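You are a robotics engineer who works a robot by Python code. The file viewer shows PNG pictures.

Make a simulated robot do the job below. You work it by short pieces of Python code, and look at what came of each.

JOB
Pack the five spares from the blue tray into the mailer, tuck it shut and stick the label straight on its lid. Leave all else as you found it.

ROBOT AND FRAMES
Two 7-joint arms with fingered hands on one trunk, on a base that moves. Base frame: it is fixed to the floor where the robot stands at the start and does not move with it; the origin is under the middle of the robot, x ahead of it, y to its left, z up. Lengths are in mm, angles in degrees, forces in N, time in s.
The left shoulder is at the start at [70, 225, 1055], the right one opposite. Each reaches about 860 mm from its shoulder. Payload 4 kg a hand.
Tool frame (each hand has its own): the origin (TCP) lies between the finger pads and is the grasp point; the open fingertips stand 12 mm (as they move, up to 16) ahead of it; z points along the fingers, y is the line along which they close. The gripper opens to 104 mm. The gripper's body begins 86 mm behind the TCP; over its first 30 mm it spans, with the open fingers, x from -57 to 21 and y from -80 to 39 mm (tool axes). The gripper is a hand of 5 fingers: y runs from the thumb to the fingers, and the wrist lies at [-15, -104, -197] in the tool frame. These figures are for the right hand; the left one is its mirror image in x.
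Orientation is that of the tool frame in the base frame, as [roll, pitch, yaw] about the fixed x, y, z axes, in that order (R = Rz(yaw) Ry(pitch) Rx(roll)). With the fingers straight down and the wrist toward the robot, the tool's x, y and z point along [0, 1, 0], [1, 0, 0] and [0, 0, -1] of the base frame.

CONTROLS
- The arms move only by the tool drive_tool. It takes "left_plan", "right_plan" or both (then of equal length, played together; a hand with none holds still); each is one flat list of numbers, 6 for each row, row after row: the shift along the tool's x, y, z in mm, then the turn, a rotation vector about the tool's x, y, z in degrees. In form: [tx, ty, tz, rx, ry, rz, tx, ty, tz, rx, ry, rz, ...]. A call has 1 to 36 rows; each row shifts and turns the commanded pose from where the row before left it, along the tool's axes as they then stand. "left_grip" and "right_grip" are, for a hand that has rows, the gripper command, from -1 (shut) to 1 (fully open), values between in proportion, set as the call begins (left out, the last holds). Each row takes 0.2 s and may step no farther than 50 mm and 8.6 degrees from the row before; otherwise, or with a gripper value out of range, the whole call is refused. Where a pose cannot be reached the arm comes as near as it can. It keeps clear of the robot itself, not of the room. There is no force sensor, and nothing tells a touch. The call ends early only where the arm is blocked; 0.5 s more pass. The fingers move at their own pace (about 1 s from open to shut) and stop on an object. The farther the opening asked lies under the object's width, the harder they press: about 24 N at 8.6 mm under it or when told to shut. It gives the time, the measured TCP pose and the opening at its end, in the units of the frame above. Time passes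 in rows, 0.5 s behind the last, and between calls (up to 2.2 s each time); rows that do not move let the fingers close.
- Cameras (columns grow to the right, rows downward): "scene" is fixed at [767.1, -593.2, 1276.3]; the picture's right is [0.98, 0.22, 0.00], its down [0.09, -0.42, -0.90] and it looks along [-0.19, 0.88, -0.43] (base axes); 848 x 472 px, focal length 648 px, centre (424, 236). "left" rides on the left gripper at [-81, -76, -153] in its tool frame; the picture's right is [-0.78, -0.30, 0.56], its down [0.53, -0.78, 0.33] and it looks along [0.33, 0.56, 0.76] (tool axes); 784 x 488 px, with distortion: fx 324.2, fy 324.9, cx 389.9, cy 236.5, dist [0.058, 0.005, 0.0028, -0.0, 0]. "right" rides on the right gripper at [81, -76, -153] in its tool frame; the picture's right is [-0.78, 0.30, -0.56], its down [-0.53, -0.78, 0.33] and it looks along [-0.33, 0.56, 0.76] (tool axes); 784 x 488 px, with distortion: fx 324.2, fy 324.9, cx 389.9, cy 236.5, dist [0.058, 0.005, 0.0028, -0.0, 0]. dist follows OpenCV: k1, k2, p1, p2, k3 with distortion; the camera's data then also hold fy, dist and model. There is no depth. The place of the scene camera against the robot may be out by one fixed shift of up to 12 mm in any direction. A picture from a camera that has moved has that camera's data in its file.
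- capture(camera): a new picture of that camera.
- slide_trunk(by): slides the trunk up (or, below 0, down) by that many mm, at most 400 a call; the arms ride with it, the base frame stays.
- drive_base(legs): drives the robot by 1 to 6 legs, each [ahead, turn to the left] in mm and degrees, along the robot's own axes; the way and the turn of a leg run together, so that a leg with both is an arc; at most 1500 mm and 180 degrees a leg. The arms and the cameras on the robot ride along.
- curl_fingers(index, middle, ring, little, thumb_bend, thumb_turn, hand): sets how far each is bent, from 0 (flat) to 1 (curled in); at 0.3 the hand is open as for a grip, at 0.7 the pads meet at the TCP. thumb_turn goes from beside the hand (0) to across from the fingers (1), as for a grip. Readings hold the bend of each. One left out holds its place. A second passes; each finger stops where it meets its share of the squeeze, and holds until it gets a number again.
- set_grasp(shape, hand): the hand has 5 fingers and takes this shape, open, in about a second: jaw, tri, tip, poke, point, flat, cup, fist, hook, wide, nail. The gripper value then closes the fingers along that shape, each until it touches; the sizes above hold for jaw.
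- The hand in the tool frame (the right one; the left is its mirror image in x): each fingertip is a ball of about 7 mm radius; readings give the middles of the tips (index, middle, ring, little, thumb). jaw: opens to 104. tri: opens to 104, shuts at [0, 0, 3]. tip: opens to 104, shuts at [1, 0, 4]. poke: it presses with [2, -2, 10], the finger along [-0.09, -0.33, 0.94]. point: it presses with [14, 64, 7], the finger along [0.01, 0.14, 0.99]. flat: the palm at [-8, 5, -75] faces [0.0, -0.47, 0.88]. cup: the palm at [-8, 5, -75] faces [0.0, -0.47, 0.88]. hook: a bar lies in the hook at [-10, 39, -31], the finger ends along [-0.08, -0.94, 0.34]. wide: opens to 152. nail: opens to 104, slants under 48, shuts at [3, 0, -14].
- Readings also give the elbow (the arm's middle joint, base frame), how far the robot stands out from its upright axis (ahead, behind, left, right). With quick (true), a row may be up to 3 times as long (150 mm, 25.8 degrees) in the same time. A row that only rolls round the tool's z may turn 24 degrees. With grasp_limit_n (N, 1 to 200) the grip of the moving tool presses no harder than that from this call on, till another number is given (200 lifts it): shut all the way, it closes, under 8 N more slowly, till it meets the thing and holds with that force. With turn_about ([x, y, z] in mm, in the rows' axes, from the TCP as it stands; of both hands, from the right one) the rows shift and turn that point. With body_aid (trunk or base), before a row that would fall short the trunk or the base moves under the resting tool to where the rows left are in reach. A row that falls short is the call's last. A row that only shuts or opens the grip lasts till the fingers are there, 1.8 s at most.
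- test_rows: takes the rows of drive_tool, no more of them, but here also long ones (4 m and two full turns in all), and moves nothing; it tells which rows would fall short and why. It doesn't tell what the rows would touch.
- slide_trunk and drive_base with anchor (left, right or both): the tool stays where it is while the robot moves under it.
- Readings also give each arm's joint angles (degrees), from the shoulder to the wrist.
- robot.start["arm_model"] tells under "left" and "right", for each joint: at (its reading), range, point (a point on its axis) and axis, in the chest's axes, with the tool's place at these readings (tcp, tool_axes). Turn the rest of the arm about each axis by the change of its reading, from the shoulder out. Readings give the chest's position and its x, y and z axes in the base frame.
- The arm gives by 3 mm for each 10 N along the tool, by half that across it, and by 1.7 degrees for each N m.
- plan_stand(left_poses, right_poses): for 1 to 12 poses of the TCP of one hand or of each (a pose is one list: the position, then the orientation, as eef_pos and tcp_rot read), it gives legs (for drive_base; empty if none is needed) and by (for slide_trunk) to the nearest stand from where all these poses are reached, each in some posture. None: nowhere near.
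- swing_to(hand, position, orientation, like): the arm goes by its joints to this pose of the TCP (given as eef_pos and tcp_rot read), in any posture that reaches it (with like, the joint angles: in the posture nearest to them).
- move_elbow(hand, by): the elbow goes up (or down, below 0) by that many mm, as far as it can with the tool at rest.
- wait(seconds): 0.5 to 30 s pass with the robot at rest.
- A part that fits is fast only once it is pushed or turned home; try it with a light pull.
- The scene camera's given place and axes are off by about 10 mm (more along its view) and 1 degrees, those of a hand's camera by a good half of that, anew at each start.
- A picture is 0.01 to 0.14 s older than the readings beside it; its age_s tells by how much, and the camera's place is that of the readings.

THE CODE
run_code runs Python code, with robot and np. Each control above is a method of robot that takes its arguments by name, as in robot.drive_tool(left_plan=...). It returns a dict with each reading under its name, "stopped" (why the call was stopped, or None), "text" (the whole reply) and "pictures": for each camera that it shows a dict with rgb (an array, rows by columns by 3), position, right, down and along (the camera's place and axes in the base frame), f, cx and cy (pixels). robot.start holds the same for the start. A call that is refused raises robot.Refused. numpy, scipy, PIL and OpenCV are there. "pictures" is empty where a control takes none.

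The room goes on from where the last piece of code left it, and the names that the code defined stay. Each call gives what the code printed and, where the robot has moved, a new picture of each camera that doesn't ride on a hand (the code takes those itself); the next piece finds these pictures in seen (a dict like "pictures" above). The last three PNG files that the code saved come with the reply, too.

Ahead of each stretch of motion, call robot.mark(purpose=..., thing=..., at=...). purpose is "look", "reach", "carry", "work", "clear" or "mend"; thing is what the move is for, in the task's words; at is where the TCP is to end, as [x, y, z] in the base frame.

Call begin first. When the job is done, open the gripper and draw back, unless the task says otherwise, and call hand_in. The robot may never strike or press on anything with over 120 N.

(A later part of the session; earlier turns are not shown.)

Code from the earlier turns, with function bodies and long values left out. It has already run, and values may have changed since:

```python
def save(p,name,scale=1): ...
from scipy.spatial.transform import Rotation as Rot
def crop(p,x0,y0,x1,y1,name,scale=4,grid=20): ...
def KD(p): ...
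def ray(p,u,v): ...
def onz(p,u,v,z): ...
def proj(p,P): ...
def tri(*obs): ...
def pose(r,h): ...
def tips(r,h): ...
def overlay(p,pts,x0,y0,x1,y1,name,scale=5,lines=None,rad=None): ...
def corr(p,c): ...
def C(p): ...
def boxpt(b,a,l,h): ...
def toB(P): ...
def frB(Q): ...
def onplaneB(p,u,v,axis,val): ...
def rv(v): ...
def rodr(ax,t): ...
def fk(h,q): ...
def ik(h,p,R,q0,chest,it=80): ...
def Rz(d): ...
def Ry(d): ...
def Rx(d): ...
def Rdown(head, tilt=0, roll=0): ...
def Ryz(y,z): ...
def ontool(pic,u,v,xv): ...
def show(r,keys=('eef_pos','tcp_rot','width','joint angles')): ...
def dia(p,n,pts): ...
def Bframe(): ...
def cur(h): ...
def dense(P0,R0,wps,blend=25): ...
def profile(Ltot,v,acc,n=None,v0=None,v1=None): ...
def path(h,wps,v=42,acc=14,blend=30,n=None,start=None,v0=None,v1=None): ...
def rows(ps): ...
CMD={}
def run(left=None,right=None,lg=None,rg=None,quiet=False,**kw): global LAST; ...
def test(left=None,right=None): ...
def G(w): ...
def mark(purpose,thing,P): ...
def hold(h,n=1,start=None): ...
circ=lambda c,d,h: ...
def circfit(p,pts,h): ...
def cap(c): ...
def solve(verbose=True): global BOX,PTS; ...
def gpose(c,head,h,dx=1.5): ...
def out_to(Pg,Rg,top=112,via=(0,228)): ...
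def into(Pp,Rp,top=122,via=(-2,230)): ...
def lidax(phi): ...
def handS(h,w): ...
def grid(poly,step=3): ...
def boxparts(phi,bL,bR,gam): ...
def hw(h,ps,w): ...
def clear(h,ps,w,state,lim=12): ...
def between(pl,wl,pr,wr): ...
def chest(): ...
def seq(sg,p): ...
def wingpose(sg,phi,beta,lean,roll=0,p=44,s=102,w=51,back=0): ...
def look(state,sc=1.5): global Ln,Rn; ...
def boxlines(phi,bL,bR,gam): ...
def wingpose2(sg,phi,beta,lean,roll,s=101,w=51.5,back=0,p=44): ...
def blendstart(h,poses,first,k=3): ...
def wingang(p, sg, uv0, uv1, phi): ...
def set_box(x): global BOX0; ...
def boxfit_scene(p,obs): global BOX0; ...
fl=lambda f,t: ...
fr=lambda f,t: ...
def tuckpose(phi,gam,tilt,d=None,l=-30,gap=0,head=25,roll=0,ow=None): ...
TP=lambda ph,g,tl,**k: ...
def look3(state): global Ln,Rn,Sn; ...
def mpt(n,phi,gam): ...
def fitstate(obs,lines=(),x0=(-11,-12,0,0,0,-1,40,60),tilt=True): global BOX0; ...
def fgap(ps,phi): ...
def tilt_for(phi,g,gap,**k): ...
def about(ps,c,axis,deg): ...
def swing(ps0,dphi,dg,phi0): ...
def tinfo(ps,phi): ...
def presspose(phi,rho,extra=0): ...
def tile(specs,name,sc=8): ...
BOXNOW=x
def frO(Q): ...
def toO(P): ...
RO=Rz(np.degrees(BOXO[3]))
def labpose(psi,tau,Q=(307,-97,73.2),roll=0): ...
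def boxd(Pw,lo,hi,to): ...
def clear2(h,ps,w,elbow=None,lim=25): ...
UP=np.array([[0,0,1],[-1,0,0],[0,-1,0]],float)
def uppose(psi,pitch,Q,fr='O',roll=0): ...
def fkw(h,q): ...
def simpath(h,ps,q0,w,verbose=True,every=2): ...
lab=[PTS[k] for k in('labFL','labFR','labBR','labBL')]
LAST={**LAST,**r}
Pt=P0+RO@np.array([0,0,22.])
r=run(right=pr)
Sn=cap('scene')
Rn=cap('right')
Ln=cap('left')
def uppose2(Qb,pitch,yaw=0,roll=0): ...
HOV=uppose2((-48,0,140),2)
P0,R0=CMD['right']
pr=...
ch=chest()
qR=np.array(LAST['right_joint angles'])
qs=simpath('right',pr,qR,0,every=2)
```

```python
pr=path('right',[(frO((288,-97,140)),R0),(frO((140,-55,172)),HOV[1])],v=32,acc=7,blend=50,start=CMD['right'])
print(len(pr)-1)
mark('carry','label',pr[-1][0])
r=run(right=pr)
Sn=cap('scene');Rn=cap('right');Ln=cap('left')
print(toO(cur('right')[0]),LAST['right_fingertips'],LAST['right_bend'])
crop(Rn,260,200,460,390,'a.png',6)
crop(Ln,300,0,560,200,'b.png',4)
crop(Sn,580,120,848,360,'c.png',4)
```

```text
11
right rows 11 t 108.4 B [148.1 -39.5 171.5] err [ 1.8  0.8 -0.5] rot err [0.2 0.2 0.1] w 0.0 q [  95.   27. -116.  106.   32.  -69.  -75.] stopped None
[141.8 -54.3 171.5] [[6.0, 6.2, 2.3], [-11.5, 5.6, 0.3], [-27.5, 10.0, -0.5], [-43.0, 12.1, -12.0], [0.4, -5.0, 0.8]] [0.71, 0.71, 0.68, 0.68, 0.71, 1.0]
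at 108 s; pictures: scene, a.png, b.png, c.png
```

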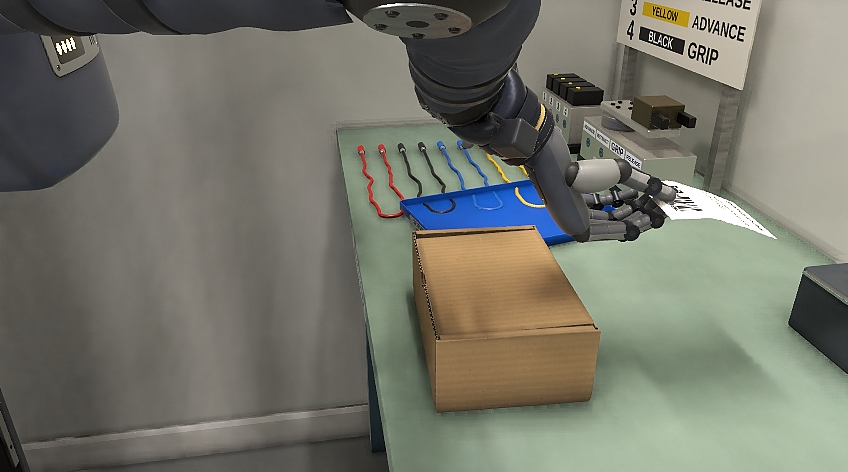

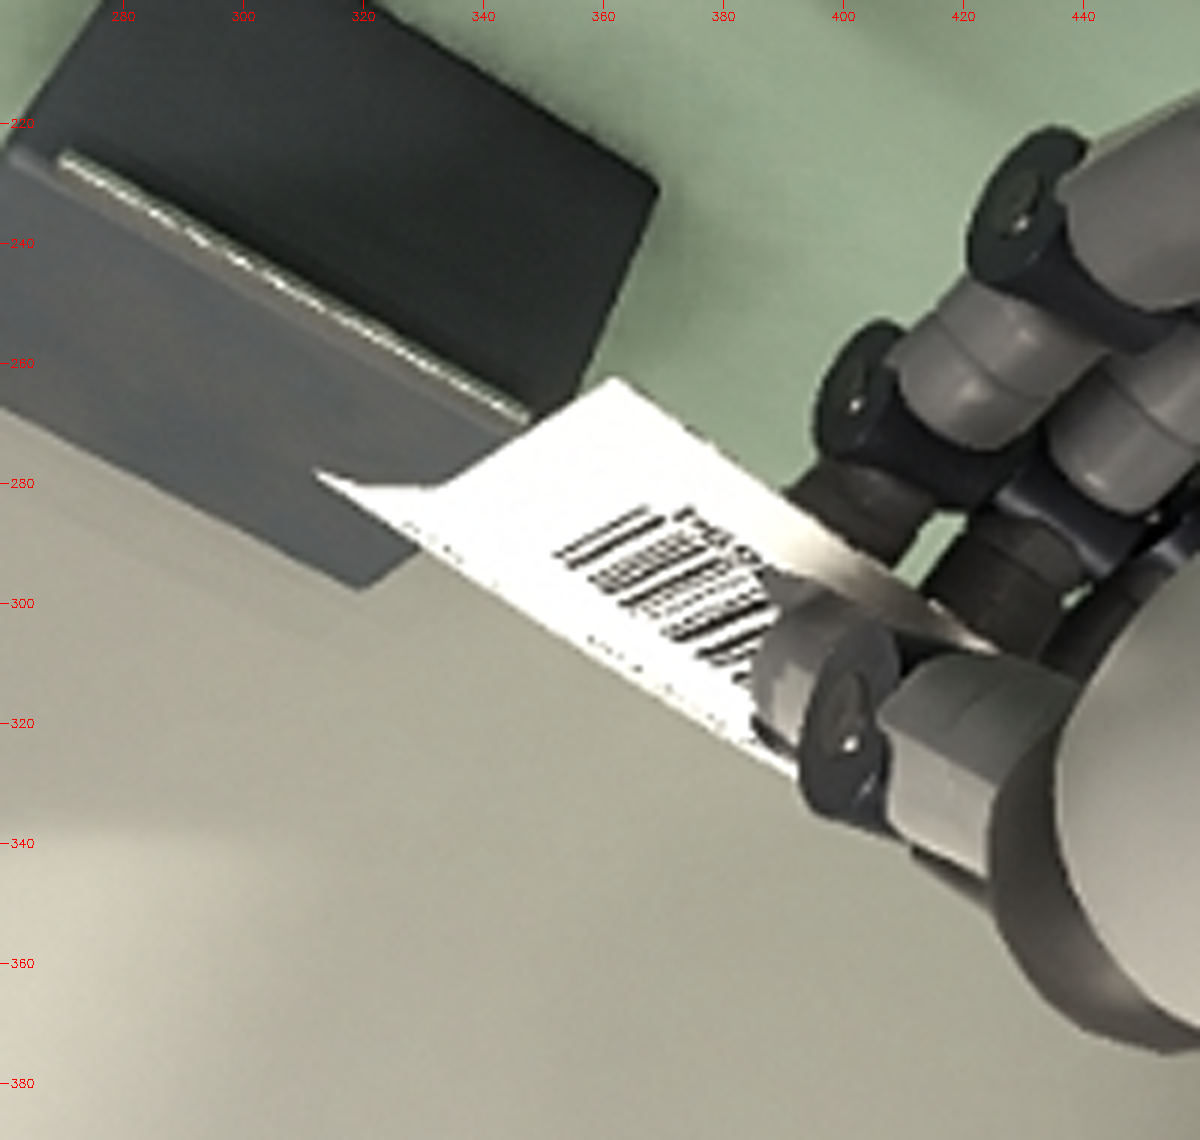

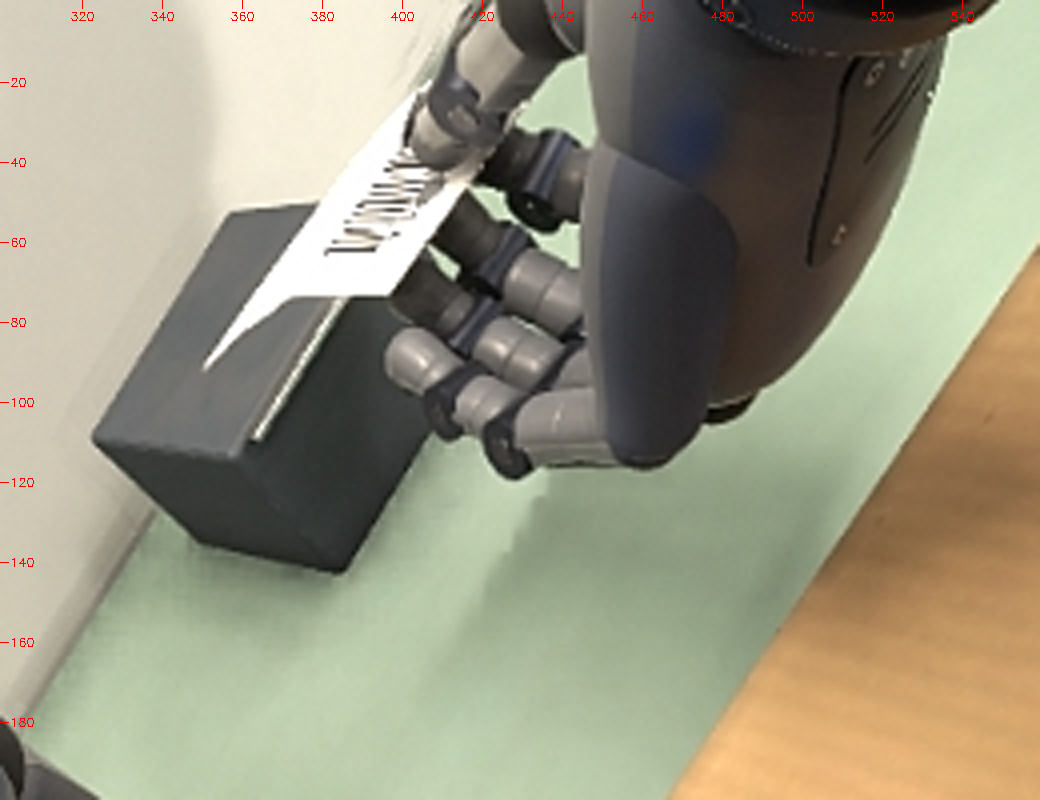

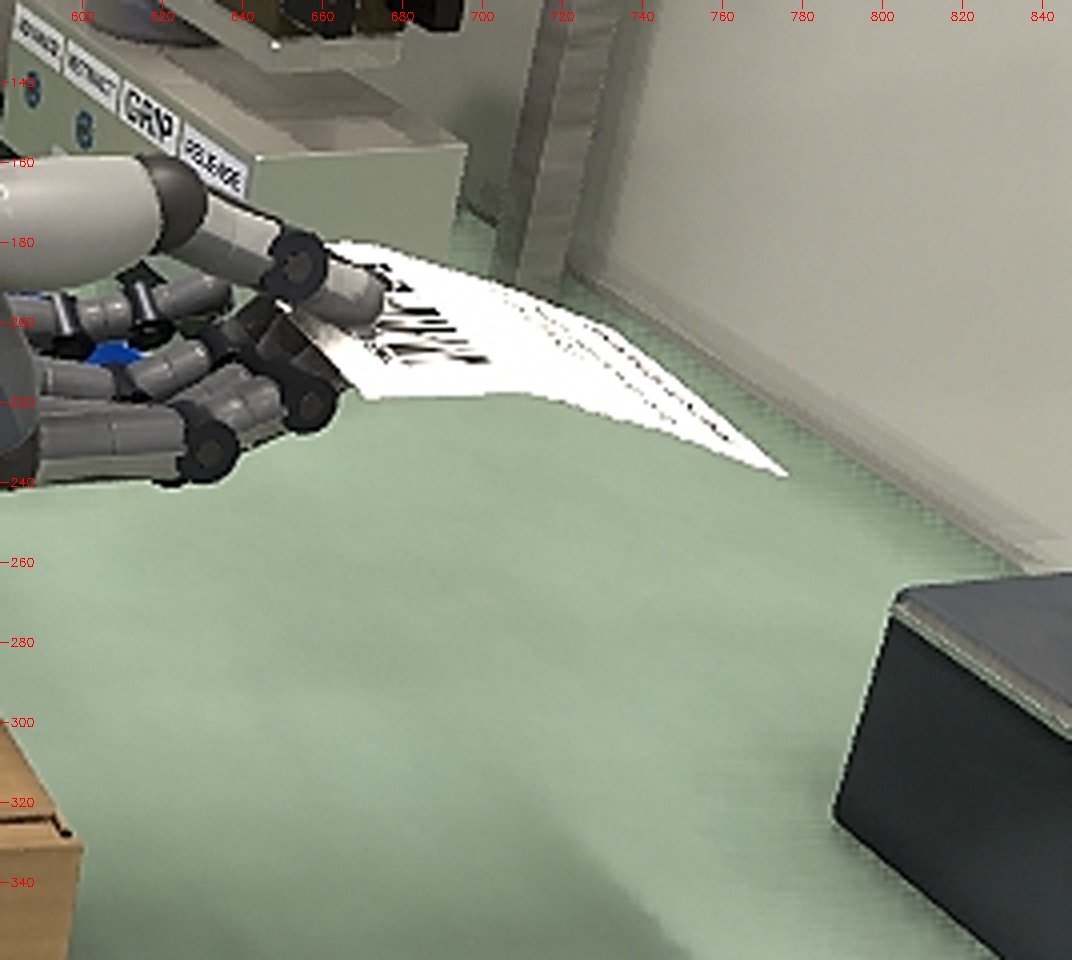

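```python
from scipy.optimize import least_squares
LW,LL=77.0,115.5
def labpts(x):
    # x: near-edge centre in B (3), yaw, roll, pitch1,pitch2,pitch3 (deg, + = down)
    Rb=Bframe()[1];R=Rb@Rz(x[3])@Rx(x[4]);c=frB(x[:3]);out={}
    for i in range(4):
        out[(i,1)]=c+R[:,1]*LW/2;out[(i,-1)]=c-R[:,1]*LW/2
        if i<3: c=c+R@Ry(x[5+i])@np.array([LL/3,0,0])
    return out
def lablines(x):
    p=labpts(x);return [[p[(i,1)],p[(i,-1)]] for i in (0,3)]+[[p[(i,s)],p[(i+1,s)]] for i in range(3) for s in(1,-1)]
def labfit(obs,x0):
    def res(x):
        p=labpts(x);r=[]
        for cam,d in obs:
            for k,uv in d.items(): r+=list(np.ravel(proj(cam,p[k]))[:2]-np.array(uv))
        return np.array(r+list((x[4:]-x0[4:])*0.02))
    s=least_squares(res,x0);return s.x,np.round(s.fun[:-4],1)
obs=[(C(Rn),{(0,-1):(361.7,262.2),(1,-1):(332.3,280.7),(2,-1):(319,280.2),(3,-1):(311.5,277.5)}),
     (C(Ln),{(0,1):(397,73.5),(1,1):(372,73.5),(2,1):(360,82.5),(3,1):(349.5,92.8)}),
     (C(Sn),{(0,-1):(670.8,219.3),(1,-1):(712,217.6),(2,-1):(745.5,227.5),(3,-1):(777,238.8),(3,1):(732.5,201.3),(1,1):(671,179.7),(2,1):(702,189.5)})]
x,res=labfit(obs,np.array([140,-38,171,0,0,3,20,25.]))
print(x,res)
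Pm,Rm=cur('right');print('TCP B',toB(Pm),toB(CMD['right'][0]))
p=labpts(x)
for k in p: print(k,toB(p[k]),(p[k]-Pm)@Rm)
for o in obs:
    xx,rr=labfit([o],x.copy()) if len(o[1])>4 else (None,None);print(xx)
```

```text
[136.6 -39.9 171.    1.7   3.4   1.2  19.7  22.7] [ 0.7 -0.4  0.8  0.6  1.4  0.4  0.9  0.5  0.7 -1.2  0.  -1.  -0.9 -0.1  0.4 -1.1  0.  -0.4 -0.1 -0.6  0.8 -0.1  1.3  0.5 -0.4  0.7 -0.   1.   0.6
  1.2]
TCP B [148.1 -39.5 171.5] [146.3 -40.2 172. ]
(0, 1) [135.5  -1.5 173.2] [-38.   -1.3 -12.8]
(0, -1) [137.7 -78.3 168.7] [ 38.9   3.  -10.1]
(1, 1) [174.   -0.3 172.4] [-39.3  -1.7  25.7]
(1, -1) [176.2 -77.1 167.9] [37.6  2.6 28.4]
(2, 1) [210.2   1.5 159.5] [-41.2  10.1  62.3]
(2, -1) [212.4 -75.3 154.9] [35.6 14.4 65. ]
(3, 1) [245.6   3.4 144.6] [-43.2  23.9  98.2]
(3, -1) [247.9 -73.4 140.1] [ 33.6  28.1 100.9]
None
None
[138.2 -37.  169.8   1.7   4.4   0.9  19.9  22.4]
at 108 s; pictures: none, as the robot has not moved
```

```python
LABH={k:(p[k]-Pm)@Rm for k in p}
crop(Sn,400,210,620,420,'a.png',6)
crop(Ln,420,40,784,380,'b.png',3.5)
save(Rn,'c.png')
print(BOXNOW)
```

```text
[-3.6 -5.9 -3.5]
at 108 s; pictures: a.png, b.png, c.png
```

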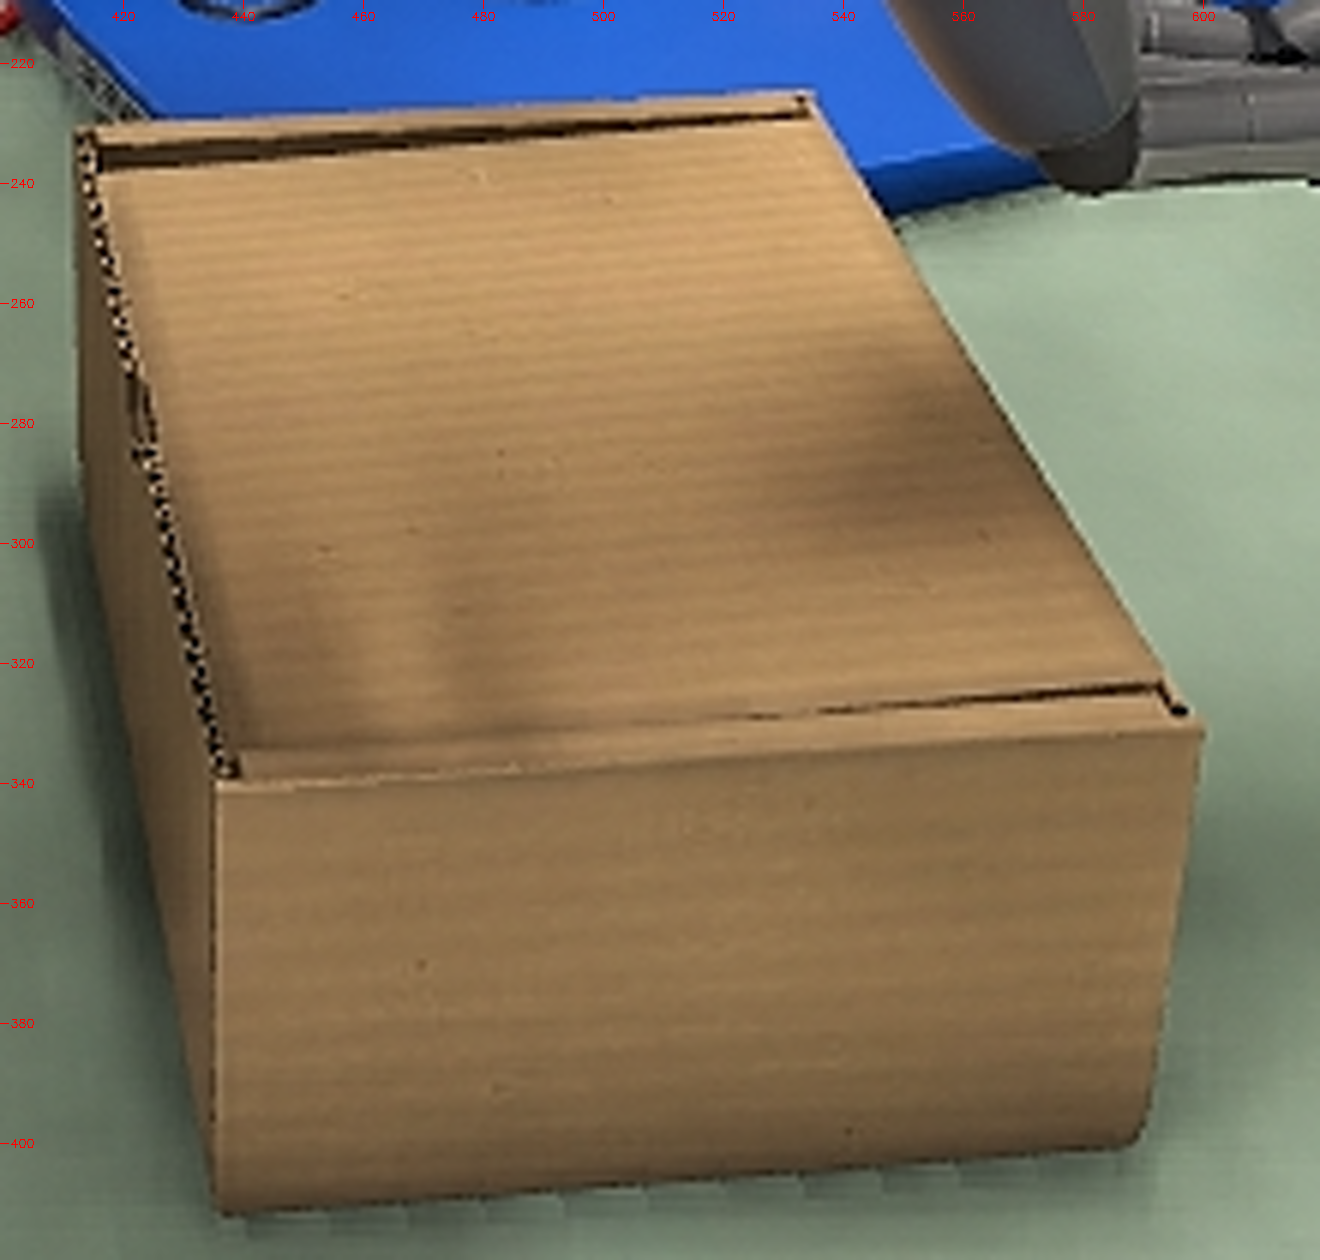

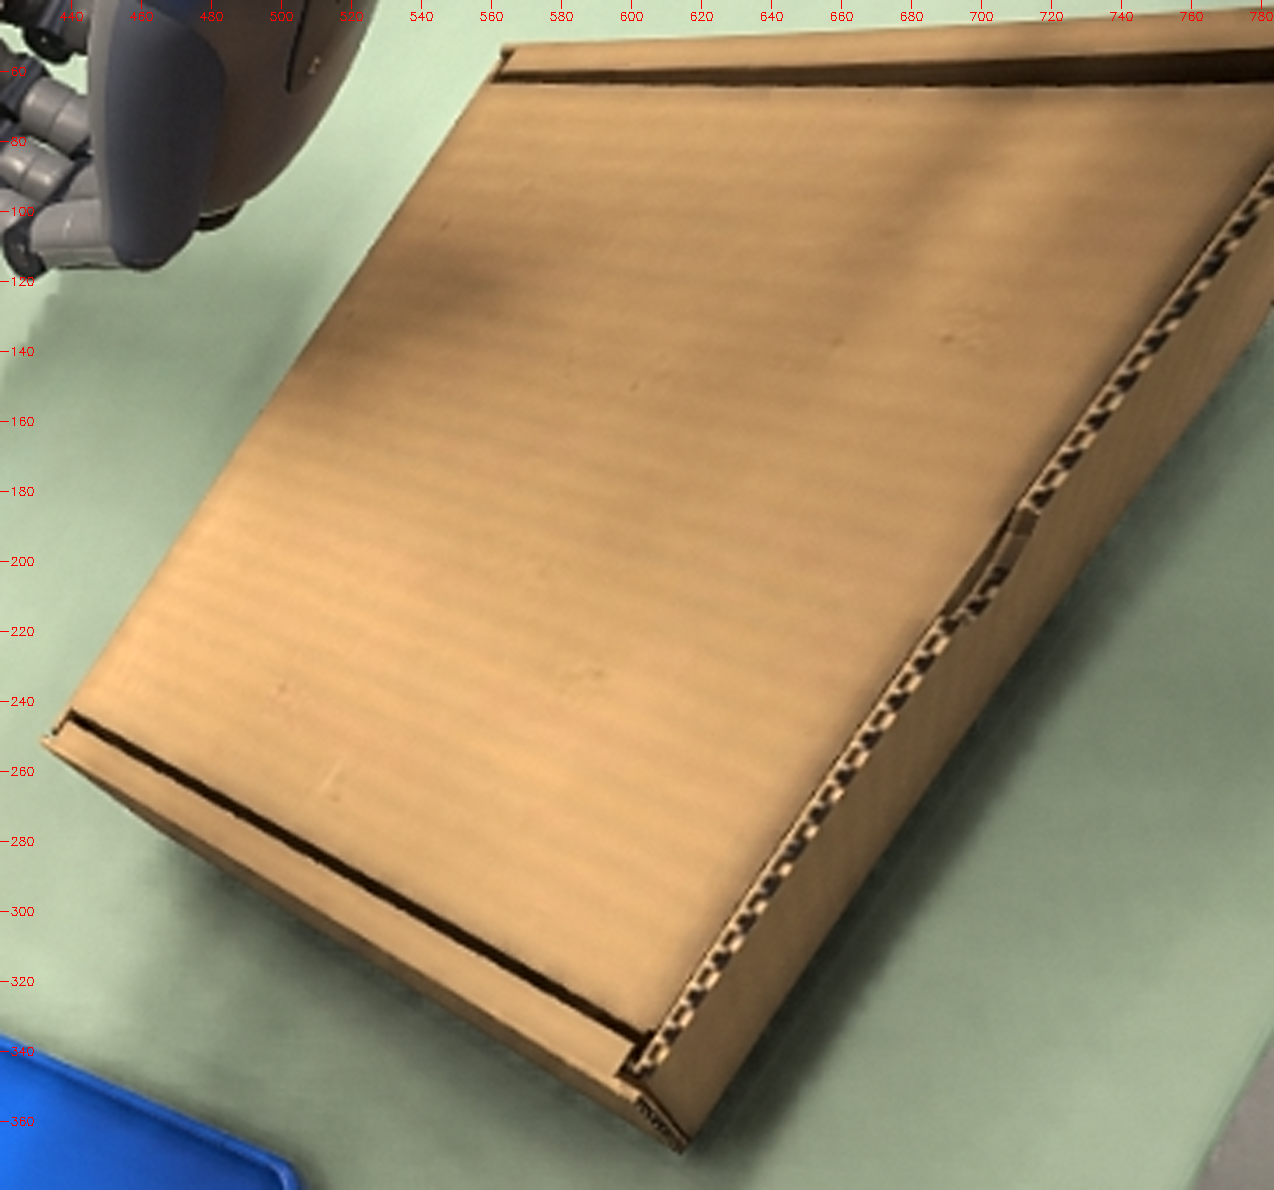

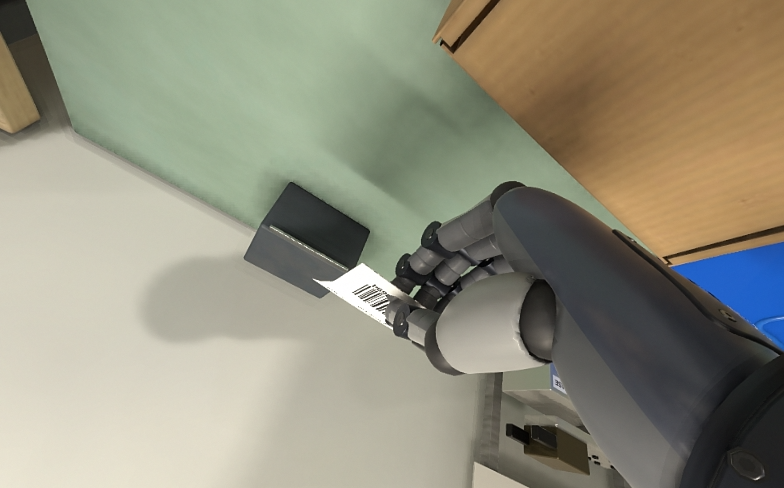

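```python
cs,cl=C(Sn),C(Ln)
for n,a,b in(('BLo',(535.3,224.5),(431.2,251.7)),('BRo',(600.4,330.7),(563.5,52.5)),('FLo',(411.6,231.0),(600,353)),('lidFL',(415.5,238),(605.5,334.3)),('lidBL',(533.8,229.3),(440,242)),('lidBR',(592.5,323.2),(560.5,63.2))):
    t=tri((cs,*a),(cl,*b));t0=t[0] if isinstance(t,tuple) else t
    print(n,toB(t0), t[1:] if isinstance(t,tuple) else '', 'S@80',onplaneB(cs,*a,2,80),'L@80',onplaneB(cl,*b,2,80))
print('front rim outer by left', [onplaneB(cl,*uv,2,80) for uv in((606.5,345),(784,95))], 'lid right edge', [onplaneB(cl,*uv,2,h) for uv,h in(((561,63.2),80),((783,63),77))])
print('FR scene',onplaneB(cs,435.5,340.7,2,80))
```

```text
BLo [ 73.2 109.   78.5] ([1.1, 1.1],) S@80 [53.  82.5 80. ] L@80 [ 69.6 109.   80. ]
BRo [  73.1 -110.5   78.4] ([0.3, 0.3],) S@80 [  55.9 -123.1   80. ] L@80 [  71.9 -112.5   80. ]
FLo [-72.8 108.9  78.9] ([0.0, 0.0],) S@80 [-85.9  81.   80. ] L@80 [-75.7 108.3  80. ]
lidFL [-69.5  97.1  75.5] ([0.1, 0.1],) S@80 [-83.1  63.7  80. ] L@80 [-73.1  96.8  80. ]
lidBL [69.1 97.2 78.9] ([0.1, 0.1],) S@80 [48.3 70.8 80. ] L@80 [67.3 97.  80. ]
lidBR [ 69.6 -99.1  78.6] ([0.8, 0.8],) S@80 [  52.9 -111.7   80. ] L@80 [  67.8 -101.    80. ]
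front rim outer by left [array([-76.2, 102.2,  80. ]), array([-76., -76.,  80.])] lid right edge [array([  67.3, -101. ,   80. ]), array([ -66. , -100.6,   77. ])]
FR scene [ -82.9 -122.7   80. ]
at 108 s; pictures: none, as the robot has not moved
```

```python
def inhand(x,ps):
    R1=Bframe()[1]@Rz(x[3])@Rx(x[4])@Ry(x[5]);c=frB(x[:3])
    return (c-ps[0])@ps[1], ps[1].T@R1
def handfor(near,p1,T,yaw=0,roll=0):
    R1=Bframe()[1]@Rz(yaw)@Rx(roll)@Ry(p1);R=R1@T[1].T
    return frB(near)-R@T[0],R
T=inhand(x,CMD['right']);print(T[0],np.degrees(Rot.from_matrix(T[1]@UP).as_rotvec()))
def droop(p1):
    # gravity bends scale with the cosine of the slope
    b1,b2=18.5/np.cos(np.radians(21)),3/np.cos(np.radians(22.7));p2=p1+18;p3=p2+3
    for _ in range(10): p2=p1+b1*np.cos(np.radians((3*p2+p3)/4));p3=p2+b2*np.cos(np.radians(p3))
    a=np.radians([p1,p2,p3]);return LL/3*np.cos(a).sum(),LL/3*np.sin(a).sum(),p2,p3
for p1 in(6,10,13,18,22):
    dx,dz,p2,p3=droop(p1)
    near=np.array([56-dx,-0.8,78.8+dz]);ps=handfor(near,p1,T)
    # lowest straight lay with 5 mm finger clearance
    for hz in np.arange(dz,10,-0.5):
        nr=np.array([56-np.sqrt(115**2-hz**2),-0.8,78.8+hz]);pp=handfor(nr,p1,T)
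        c=clear2('right',pp,0,lim=99)['mailer']
        if c[1]<3.5: break
    q,e,_=ik('right',pp[0],pp[1],qs[-1],ch)
    print(p1,round(dx,1),round(dz,1),near,clear2('right',ps,0),'| low',nr,c,np.round(q))
```

```text
[-0.3  1.4 -9.6] [ 0.8 -1.8  3.3]
6 107.8 37.1 [-51.8  -0.8 115.9] {'mailer': ('middle', -2.8)} | low [-52.9  -0.8 115.9] ('middle', -2.3) [  74.   18. -108.  127.   23. -105.  -66.]
10 105.3 43.9 [-49.3  -0.8 122.7] {'mailer': ('middle', 4.6)} | low [-51.3  -0.8 120.2] ('middle', 3.3) [  75.   19. -105.  127.   29. -104.  -68.]
13 103.2 48.8 [-47.2  -0.8 127.6] {'mailer': ('middle', 9.5)} | low [-52.3  -0.8 117.6] ('middle', 3.2) [  75.   20. -104.  127.   32. -102.  -70.]
18 99.2 56.7 [-43.2  -0.8 135.5] {'mailer': ('middle', 19.1)} | low [-54.   -0.8 112.5] ('middle', 3.0) [  75.   21. -102.  126.   37. -100.  -72.]
22 95.7 62.7 [-39.7  -0.8 141.5] {} | low [-54.4  -0.8 111. ] ('middle', 3.2) [  75.   22. -100.  125.   42.  -99.  -74.]
at 108 s; pictures: none, as the robot has not moved
```

```python
dx,dz,p2,p3=droop(11)
HOV=handfor(np.array([56-dx,-0.8,78.8+dz+10]),11,T)
mid=handfor(np.array([0,-8,163]),8,T)
pr=path('right',[mid,HOV],v=30,acc=7,blend=50,start=CMD['right'])
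qs=simpath('right',pr,np.array(LAST['right_joint angles']),0,every=2)
print(len(pr)-1,test(right=pr)['text'][:60])
mark('carry','label',HOV[0])
r=run(right=pr)
Sn=cap('scene');Rn=cap('right');Ln=cap('left')
xp=np.array([56-dx,-0.8,78.8+dz+10,0,0,11,p2,p3])
print(LAST['right_fingertips'])
overlay(C(Rn),None,260,200,460,390,'a.png',6,lines=lablines(xp))
overlay(C(Ln),None,480,0,784,260,'b.png',4,lines=lablines(xp))
overlay(C(Sn),None,400,170,620,350,'c.png',6,lines=lablines(xp))
```

```text
0 [140. -55. 172.] [  94.   27. -115.  106.   32.  -69.  -76.] 0.0 {}
2 [124. -50. 171.] [  93.   27. -113.  109.   32.  -73.  -76.] 0.0 {}
4 [ 83. -38. 168.] [  91.   26. -111.  115.   33.  -81.  -75.] 0.0 {}
6 [ 28. -22. 163.] [  90.   23. -110.  122.   36.  -90.  -70.] 0.0 {}
8 [-18. -10. 148.] [  87.   19. -110.  126.   38.  -96.  -65.] 0.0 {'mailer': ('middle', 24.7)}
10 [-40.  -5. 135.] [  85.   17. -111.  128.   38.  -98.  -62.] 0.0 {'mailer': ('middle', 14.7)}
11 [-43.  -5. 134.] [  86.   17. -111.  128.   38.  -98.  -61.] 0.0 {'mailer': ('middle', 14.5)}
11 every row is in reach
right fingertips at the last pose, as 
right rows 11 t 110.9 B [-38.4  -0.7 134.1] err [0.5 0.6 0.3] rot err [0.2 0.1 0.3] w 0.0 q [  90.   16. -115.  128.   40.  -95.  -57.] stopped None
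[[6.0, 6.2, 2.3], [-11.5, 5.6, 0.3], [-27.5, 10.0, -0.5], [-43.0, 12.1, -12.0], [0.4, -5.0, 0.8]]
at 111 s; pictures: scene, a.png, b.png, c.png
```

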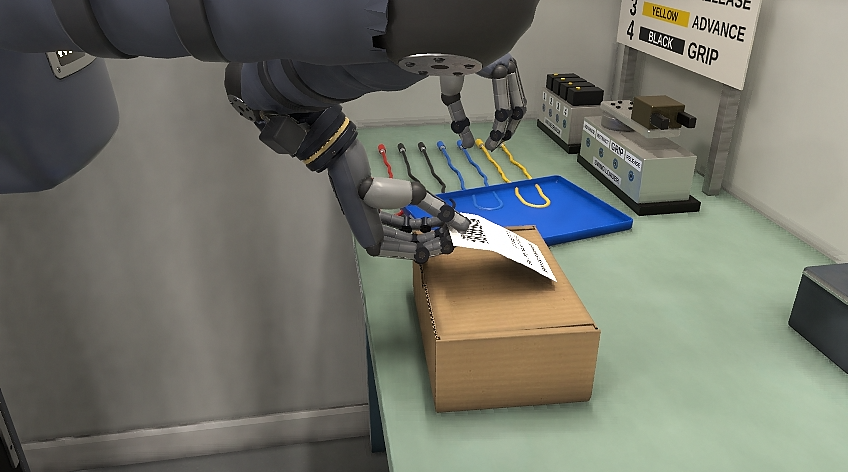

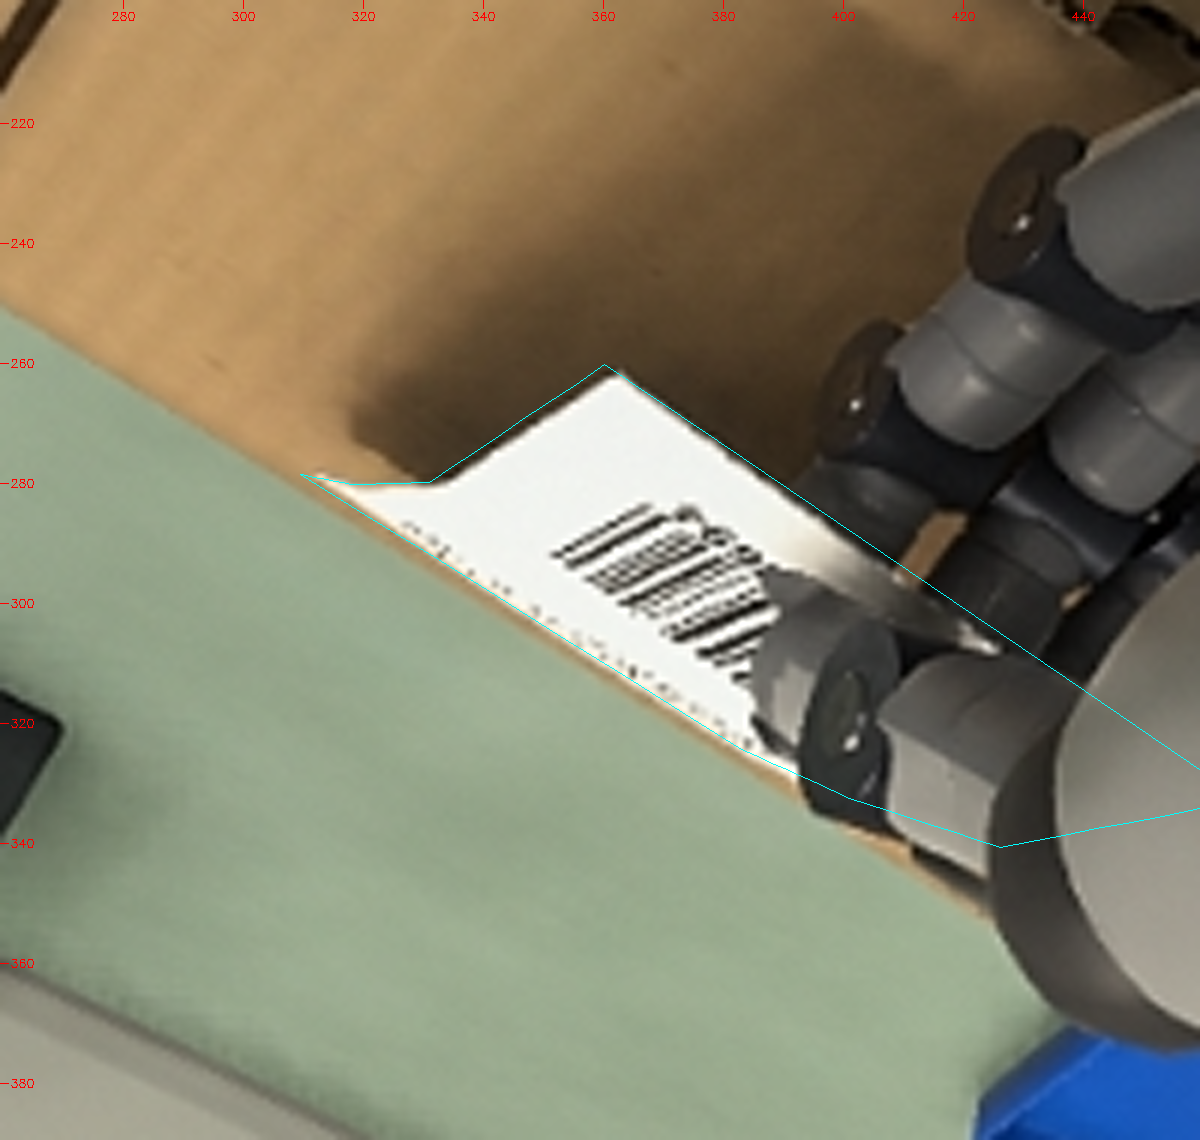

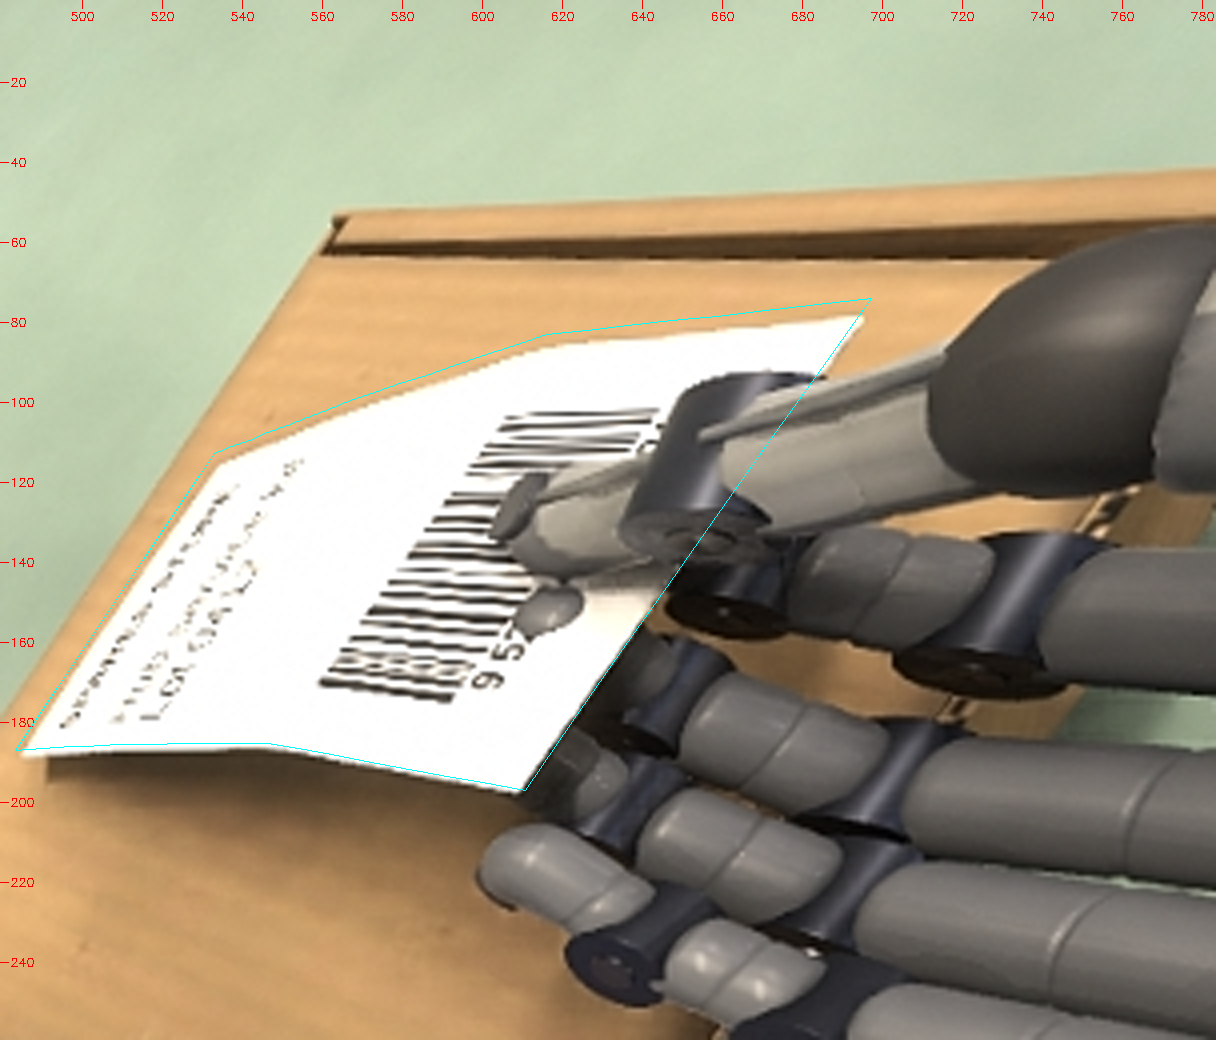

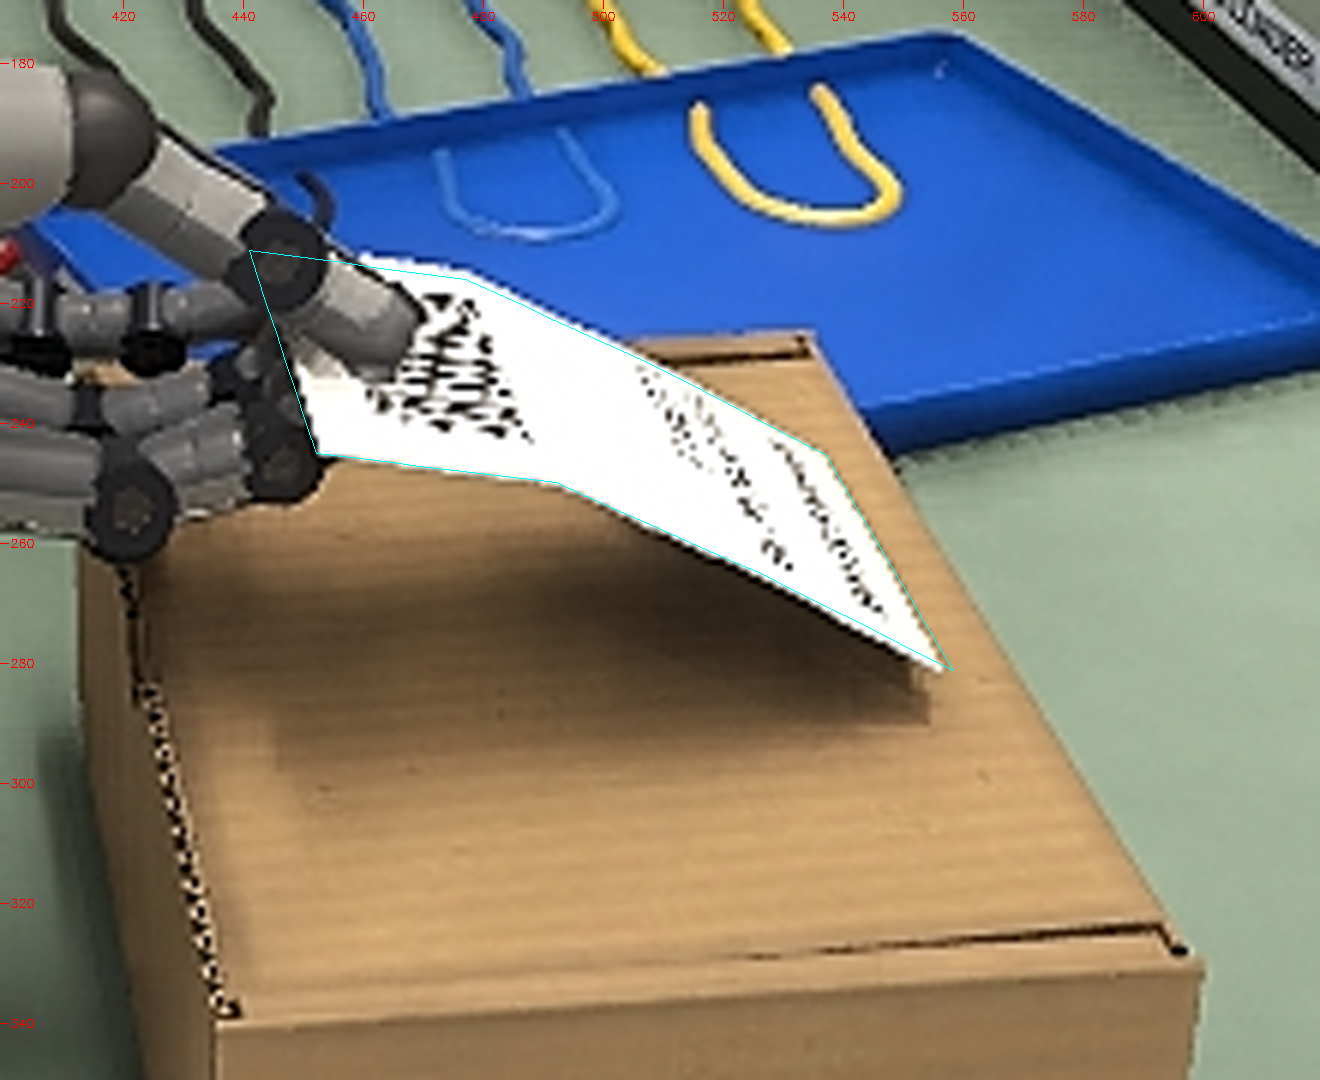

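```python
obs=[(C(Rn),{(0,-1):(362,261.3),(1,-1):(332,280.3),(2,-1):(319,280.3),(3,-1):(310.7,278)}),
     (C(Ln),{(0,1):(609.7,197.8),(1,1):(547.5,186.2),(3,1):(484.5,188.7),(3,-1):(534.5,115.3),(1,-1):(616,86.3),(0,-1):(696,78)}),
     (C(Sn),{(0,-1):(452.7,245.6),(1,-1):(492,250.2),(3,-1):(557.3,281.5),(3,1):(535.5,244.5),(1,1):(477,214.3)})]
x,res=labfit(obs,xp.copy());print(x,res)
p=labpts(x);print([toB(p[k]) for k in((3,1),(3,-1),(0,1),(0,-1))])
xl,res=labfit([obs[1]],x.copy());print('left only',xl,res)
T=inhand(x,CMD['right'])
dx=LL/3*np.cos(np.radians(x[5:8])).sum();dz=LL/3*np.sin(np.radians(x[5:8])).sum();print(dx,dz)
TOUCH=handfor(np.array([56.3-dx,-0.8,78.6+dz]),x[5],T)
LOW=handfor(np.array([56.3-np.sqrt(115.2**2-35**2),-0.8,78.6+35]),17,T)
MID=handfor(np.array([56.3-np.sqrt(114.9**2-40**2),-0.8,78.6+40]),14,T)
for n,ps in(('now',CMD['right']),('touch',TOUCH),('mid',MID),('low',LOW)): print(n,toB(ps[0]),clear2('right',ps,0))
print(LAST['left_fingertips'])
```

```text
[-48.8   0.1 134.1  -0.    0.5  11.   27.8  33.1] [ 0.1 -1.1  0.8 -0.5  0.3  0.4  1.1 -0.4  0.3  0.5 -2.   0.2 -1.   0.  -1.2 -0.1 -0.5 -1.3  0.5 -1.6 -0.8 -0.5 -0.2 -0.2 -0.2  0.4  0.6  0.9 -0.3
  1.2]
[array([55.4, 39. , 88.1]), array([ 55.3, -38. ,  87.4]), array([-48.7,  38.6, 134.4]), array([-48.8, -38.4, 133.7])]
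left only [-47.9  -1.5 131.2  -0.2   0.5  11.8  28.9  31.3] [ 0.4  0.  -0.7  0.2  0.3 -0.4 -0.1  0.2  0.3  0.1 -0.2 -0.2]
104.10646707311108 46.33665579096625
now [-38.9  -1.4 133.7] {'mailer': ('middle', 14.5)}
touch [-38.   -2.3 124.6] {'mailer': ('middle', 6.1)}
mid [-41.6  -2.3 117.8] {'mailer': ('middle', 4.4)}
low [-43.7  -2.3 112.3] {'mailer': ('middle', 3.5)}
[[-6.0, 13.9, 4.0], [11.2, 13.5, 3.9], [27.2, 13.2, 0.1], [42.4, 15.9, -12.3], [-0.4, -15.1, 3.1]]
at 111 s; pictures: none, as the robot has not moved
```

```python
RL=Rdown(-30,0,0)
ABOVE=(frB((35,0,110)),RL)
pl=path('left',[(frB((32,55,150)),Rdown(-30,1,0)),ABOVE],v=30,acc=8,blend=50,start=CMD['left'])
n=len(pl)-1
pr=path('right',[TOUCH,MID,LOW],v=10,acc=3,blend=6,n=n,start=CMD['right'])
print(n,min((between(a,5,b,0) for a,b in zip(pl,pr)),key=lambda x:x[2]))
_=simpath('left',pl,np.array(LAST['left_joint angles']),4,every=3)
t=test(left=pl,right=pr)['text'];print(t[:80])
if t.startswith('every row'):
    mark('carry','label',LOW[0])
    r=run(left=pl,right=pr,lg=G(4))
    Sn=cap('scene');Rn=cap('right');Ln=cap('left')
    xp=np.array([56.3-np.sqrt(115.2**2-35**2),-0.8,78.6+35,0,0,17,18,18])
    print(LAST['right_fingertips'],[toB(t) for t in tips(LAST,'left')])
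    overlay(C(Rn),None,240,180,460,390,'a.png',5,lines=lablines(xp))
    overlay(C(Ln),None,200,120,784,488,'b.png',2,lines=lablines(xp))
    overlay(C(Sn),None,400,170,620,350,'c.png',6,lines=lablines(xp))
```

```text
10 ('thumb', 'thumb', 43)
0 [ 16. 143. 175.] [ 81.  48. -85. 120.  55. -60.  46.] 0.0 {}
3 [ 21. 109. 166.] [ 80.  40. -85. 116.  53. -62.  49.] 0.0 {}
6 [ 31.  36. 140.] [ 79.  26. -87. 105.  51. -65.  52.] 0.0 {}
9 [ 31.  -6. 112.] [ 76.  19. -88.  99.  47. -65.  54.] 0.0 {'mailer': ('middle', 20.7)}
10 [ 31.  -8. 110.] [ 76.  18. -88.  99.  47. -65.  54.] 0.0 {'mailer': ('middle', 19.0)}
every row is in reach
left fingertips at the last pose, as now bent (base frame)
left rows 10 t 113.4 B [ 36.8   0.6 108.1] err [ 1.8  0.6 -1.9] rot err [ 0.  -0.   0.1] w 5.4 q [ 78.  18. -90.  98.  48. -64.  55.] stopped None
right rows 10 t 113.4 B [-42.1  -1.2 111. ] err [ 1.6  1.  -1.3] rot err [0.3 0.2 0.2] w 0.0 q [  88.   16. -114.  126.   44.  -92.  -60.] stopped None
[[6.0, 6.2, 2.3], [-11.5, 5.6, 0.3], [-27.5, 10.0, -0.5], [-43.0, 12.1, -12.0], [0.4, -5.0, 0.8]] [array([ 41.2,  -9.5, 104.6]), array([ 50.2,   5.6, 103.7]), array([ 57.7,  18.7, 108.3]), array([ 68.2,  31.3, 120.9]), array([ 28.4,   4.9, 105.5])]
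at 113 s; pictures: scene, a.png, b.png, c.png
```

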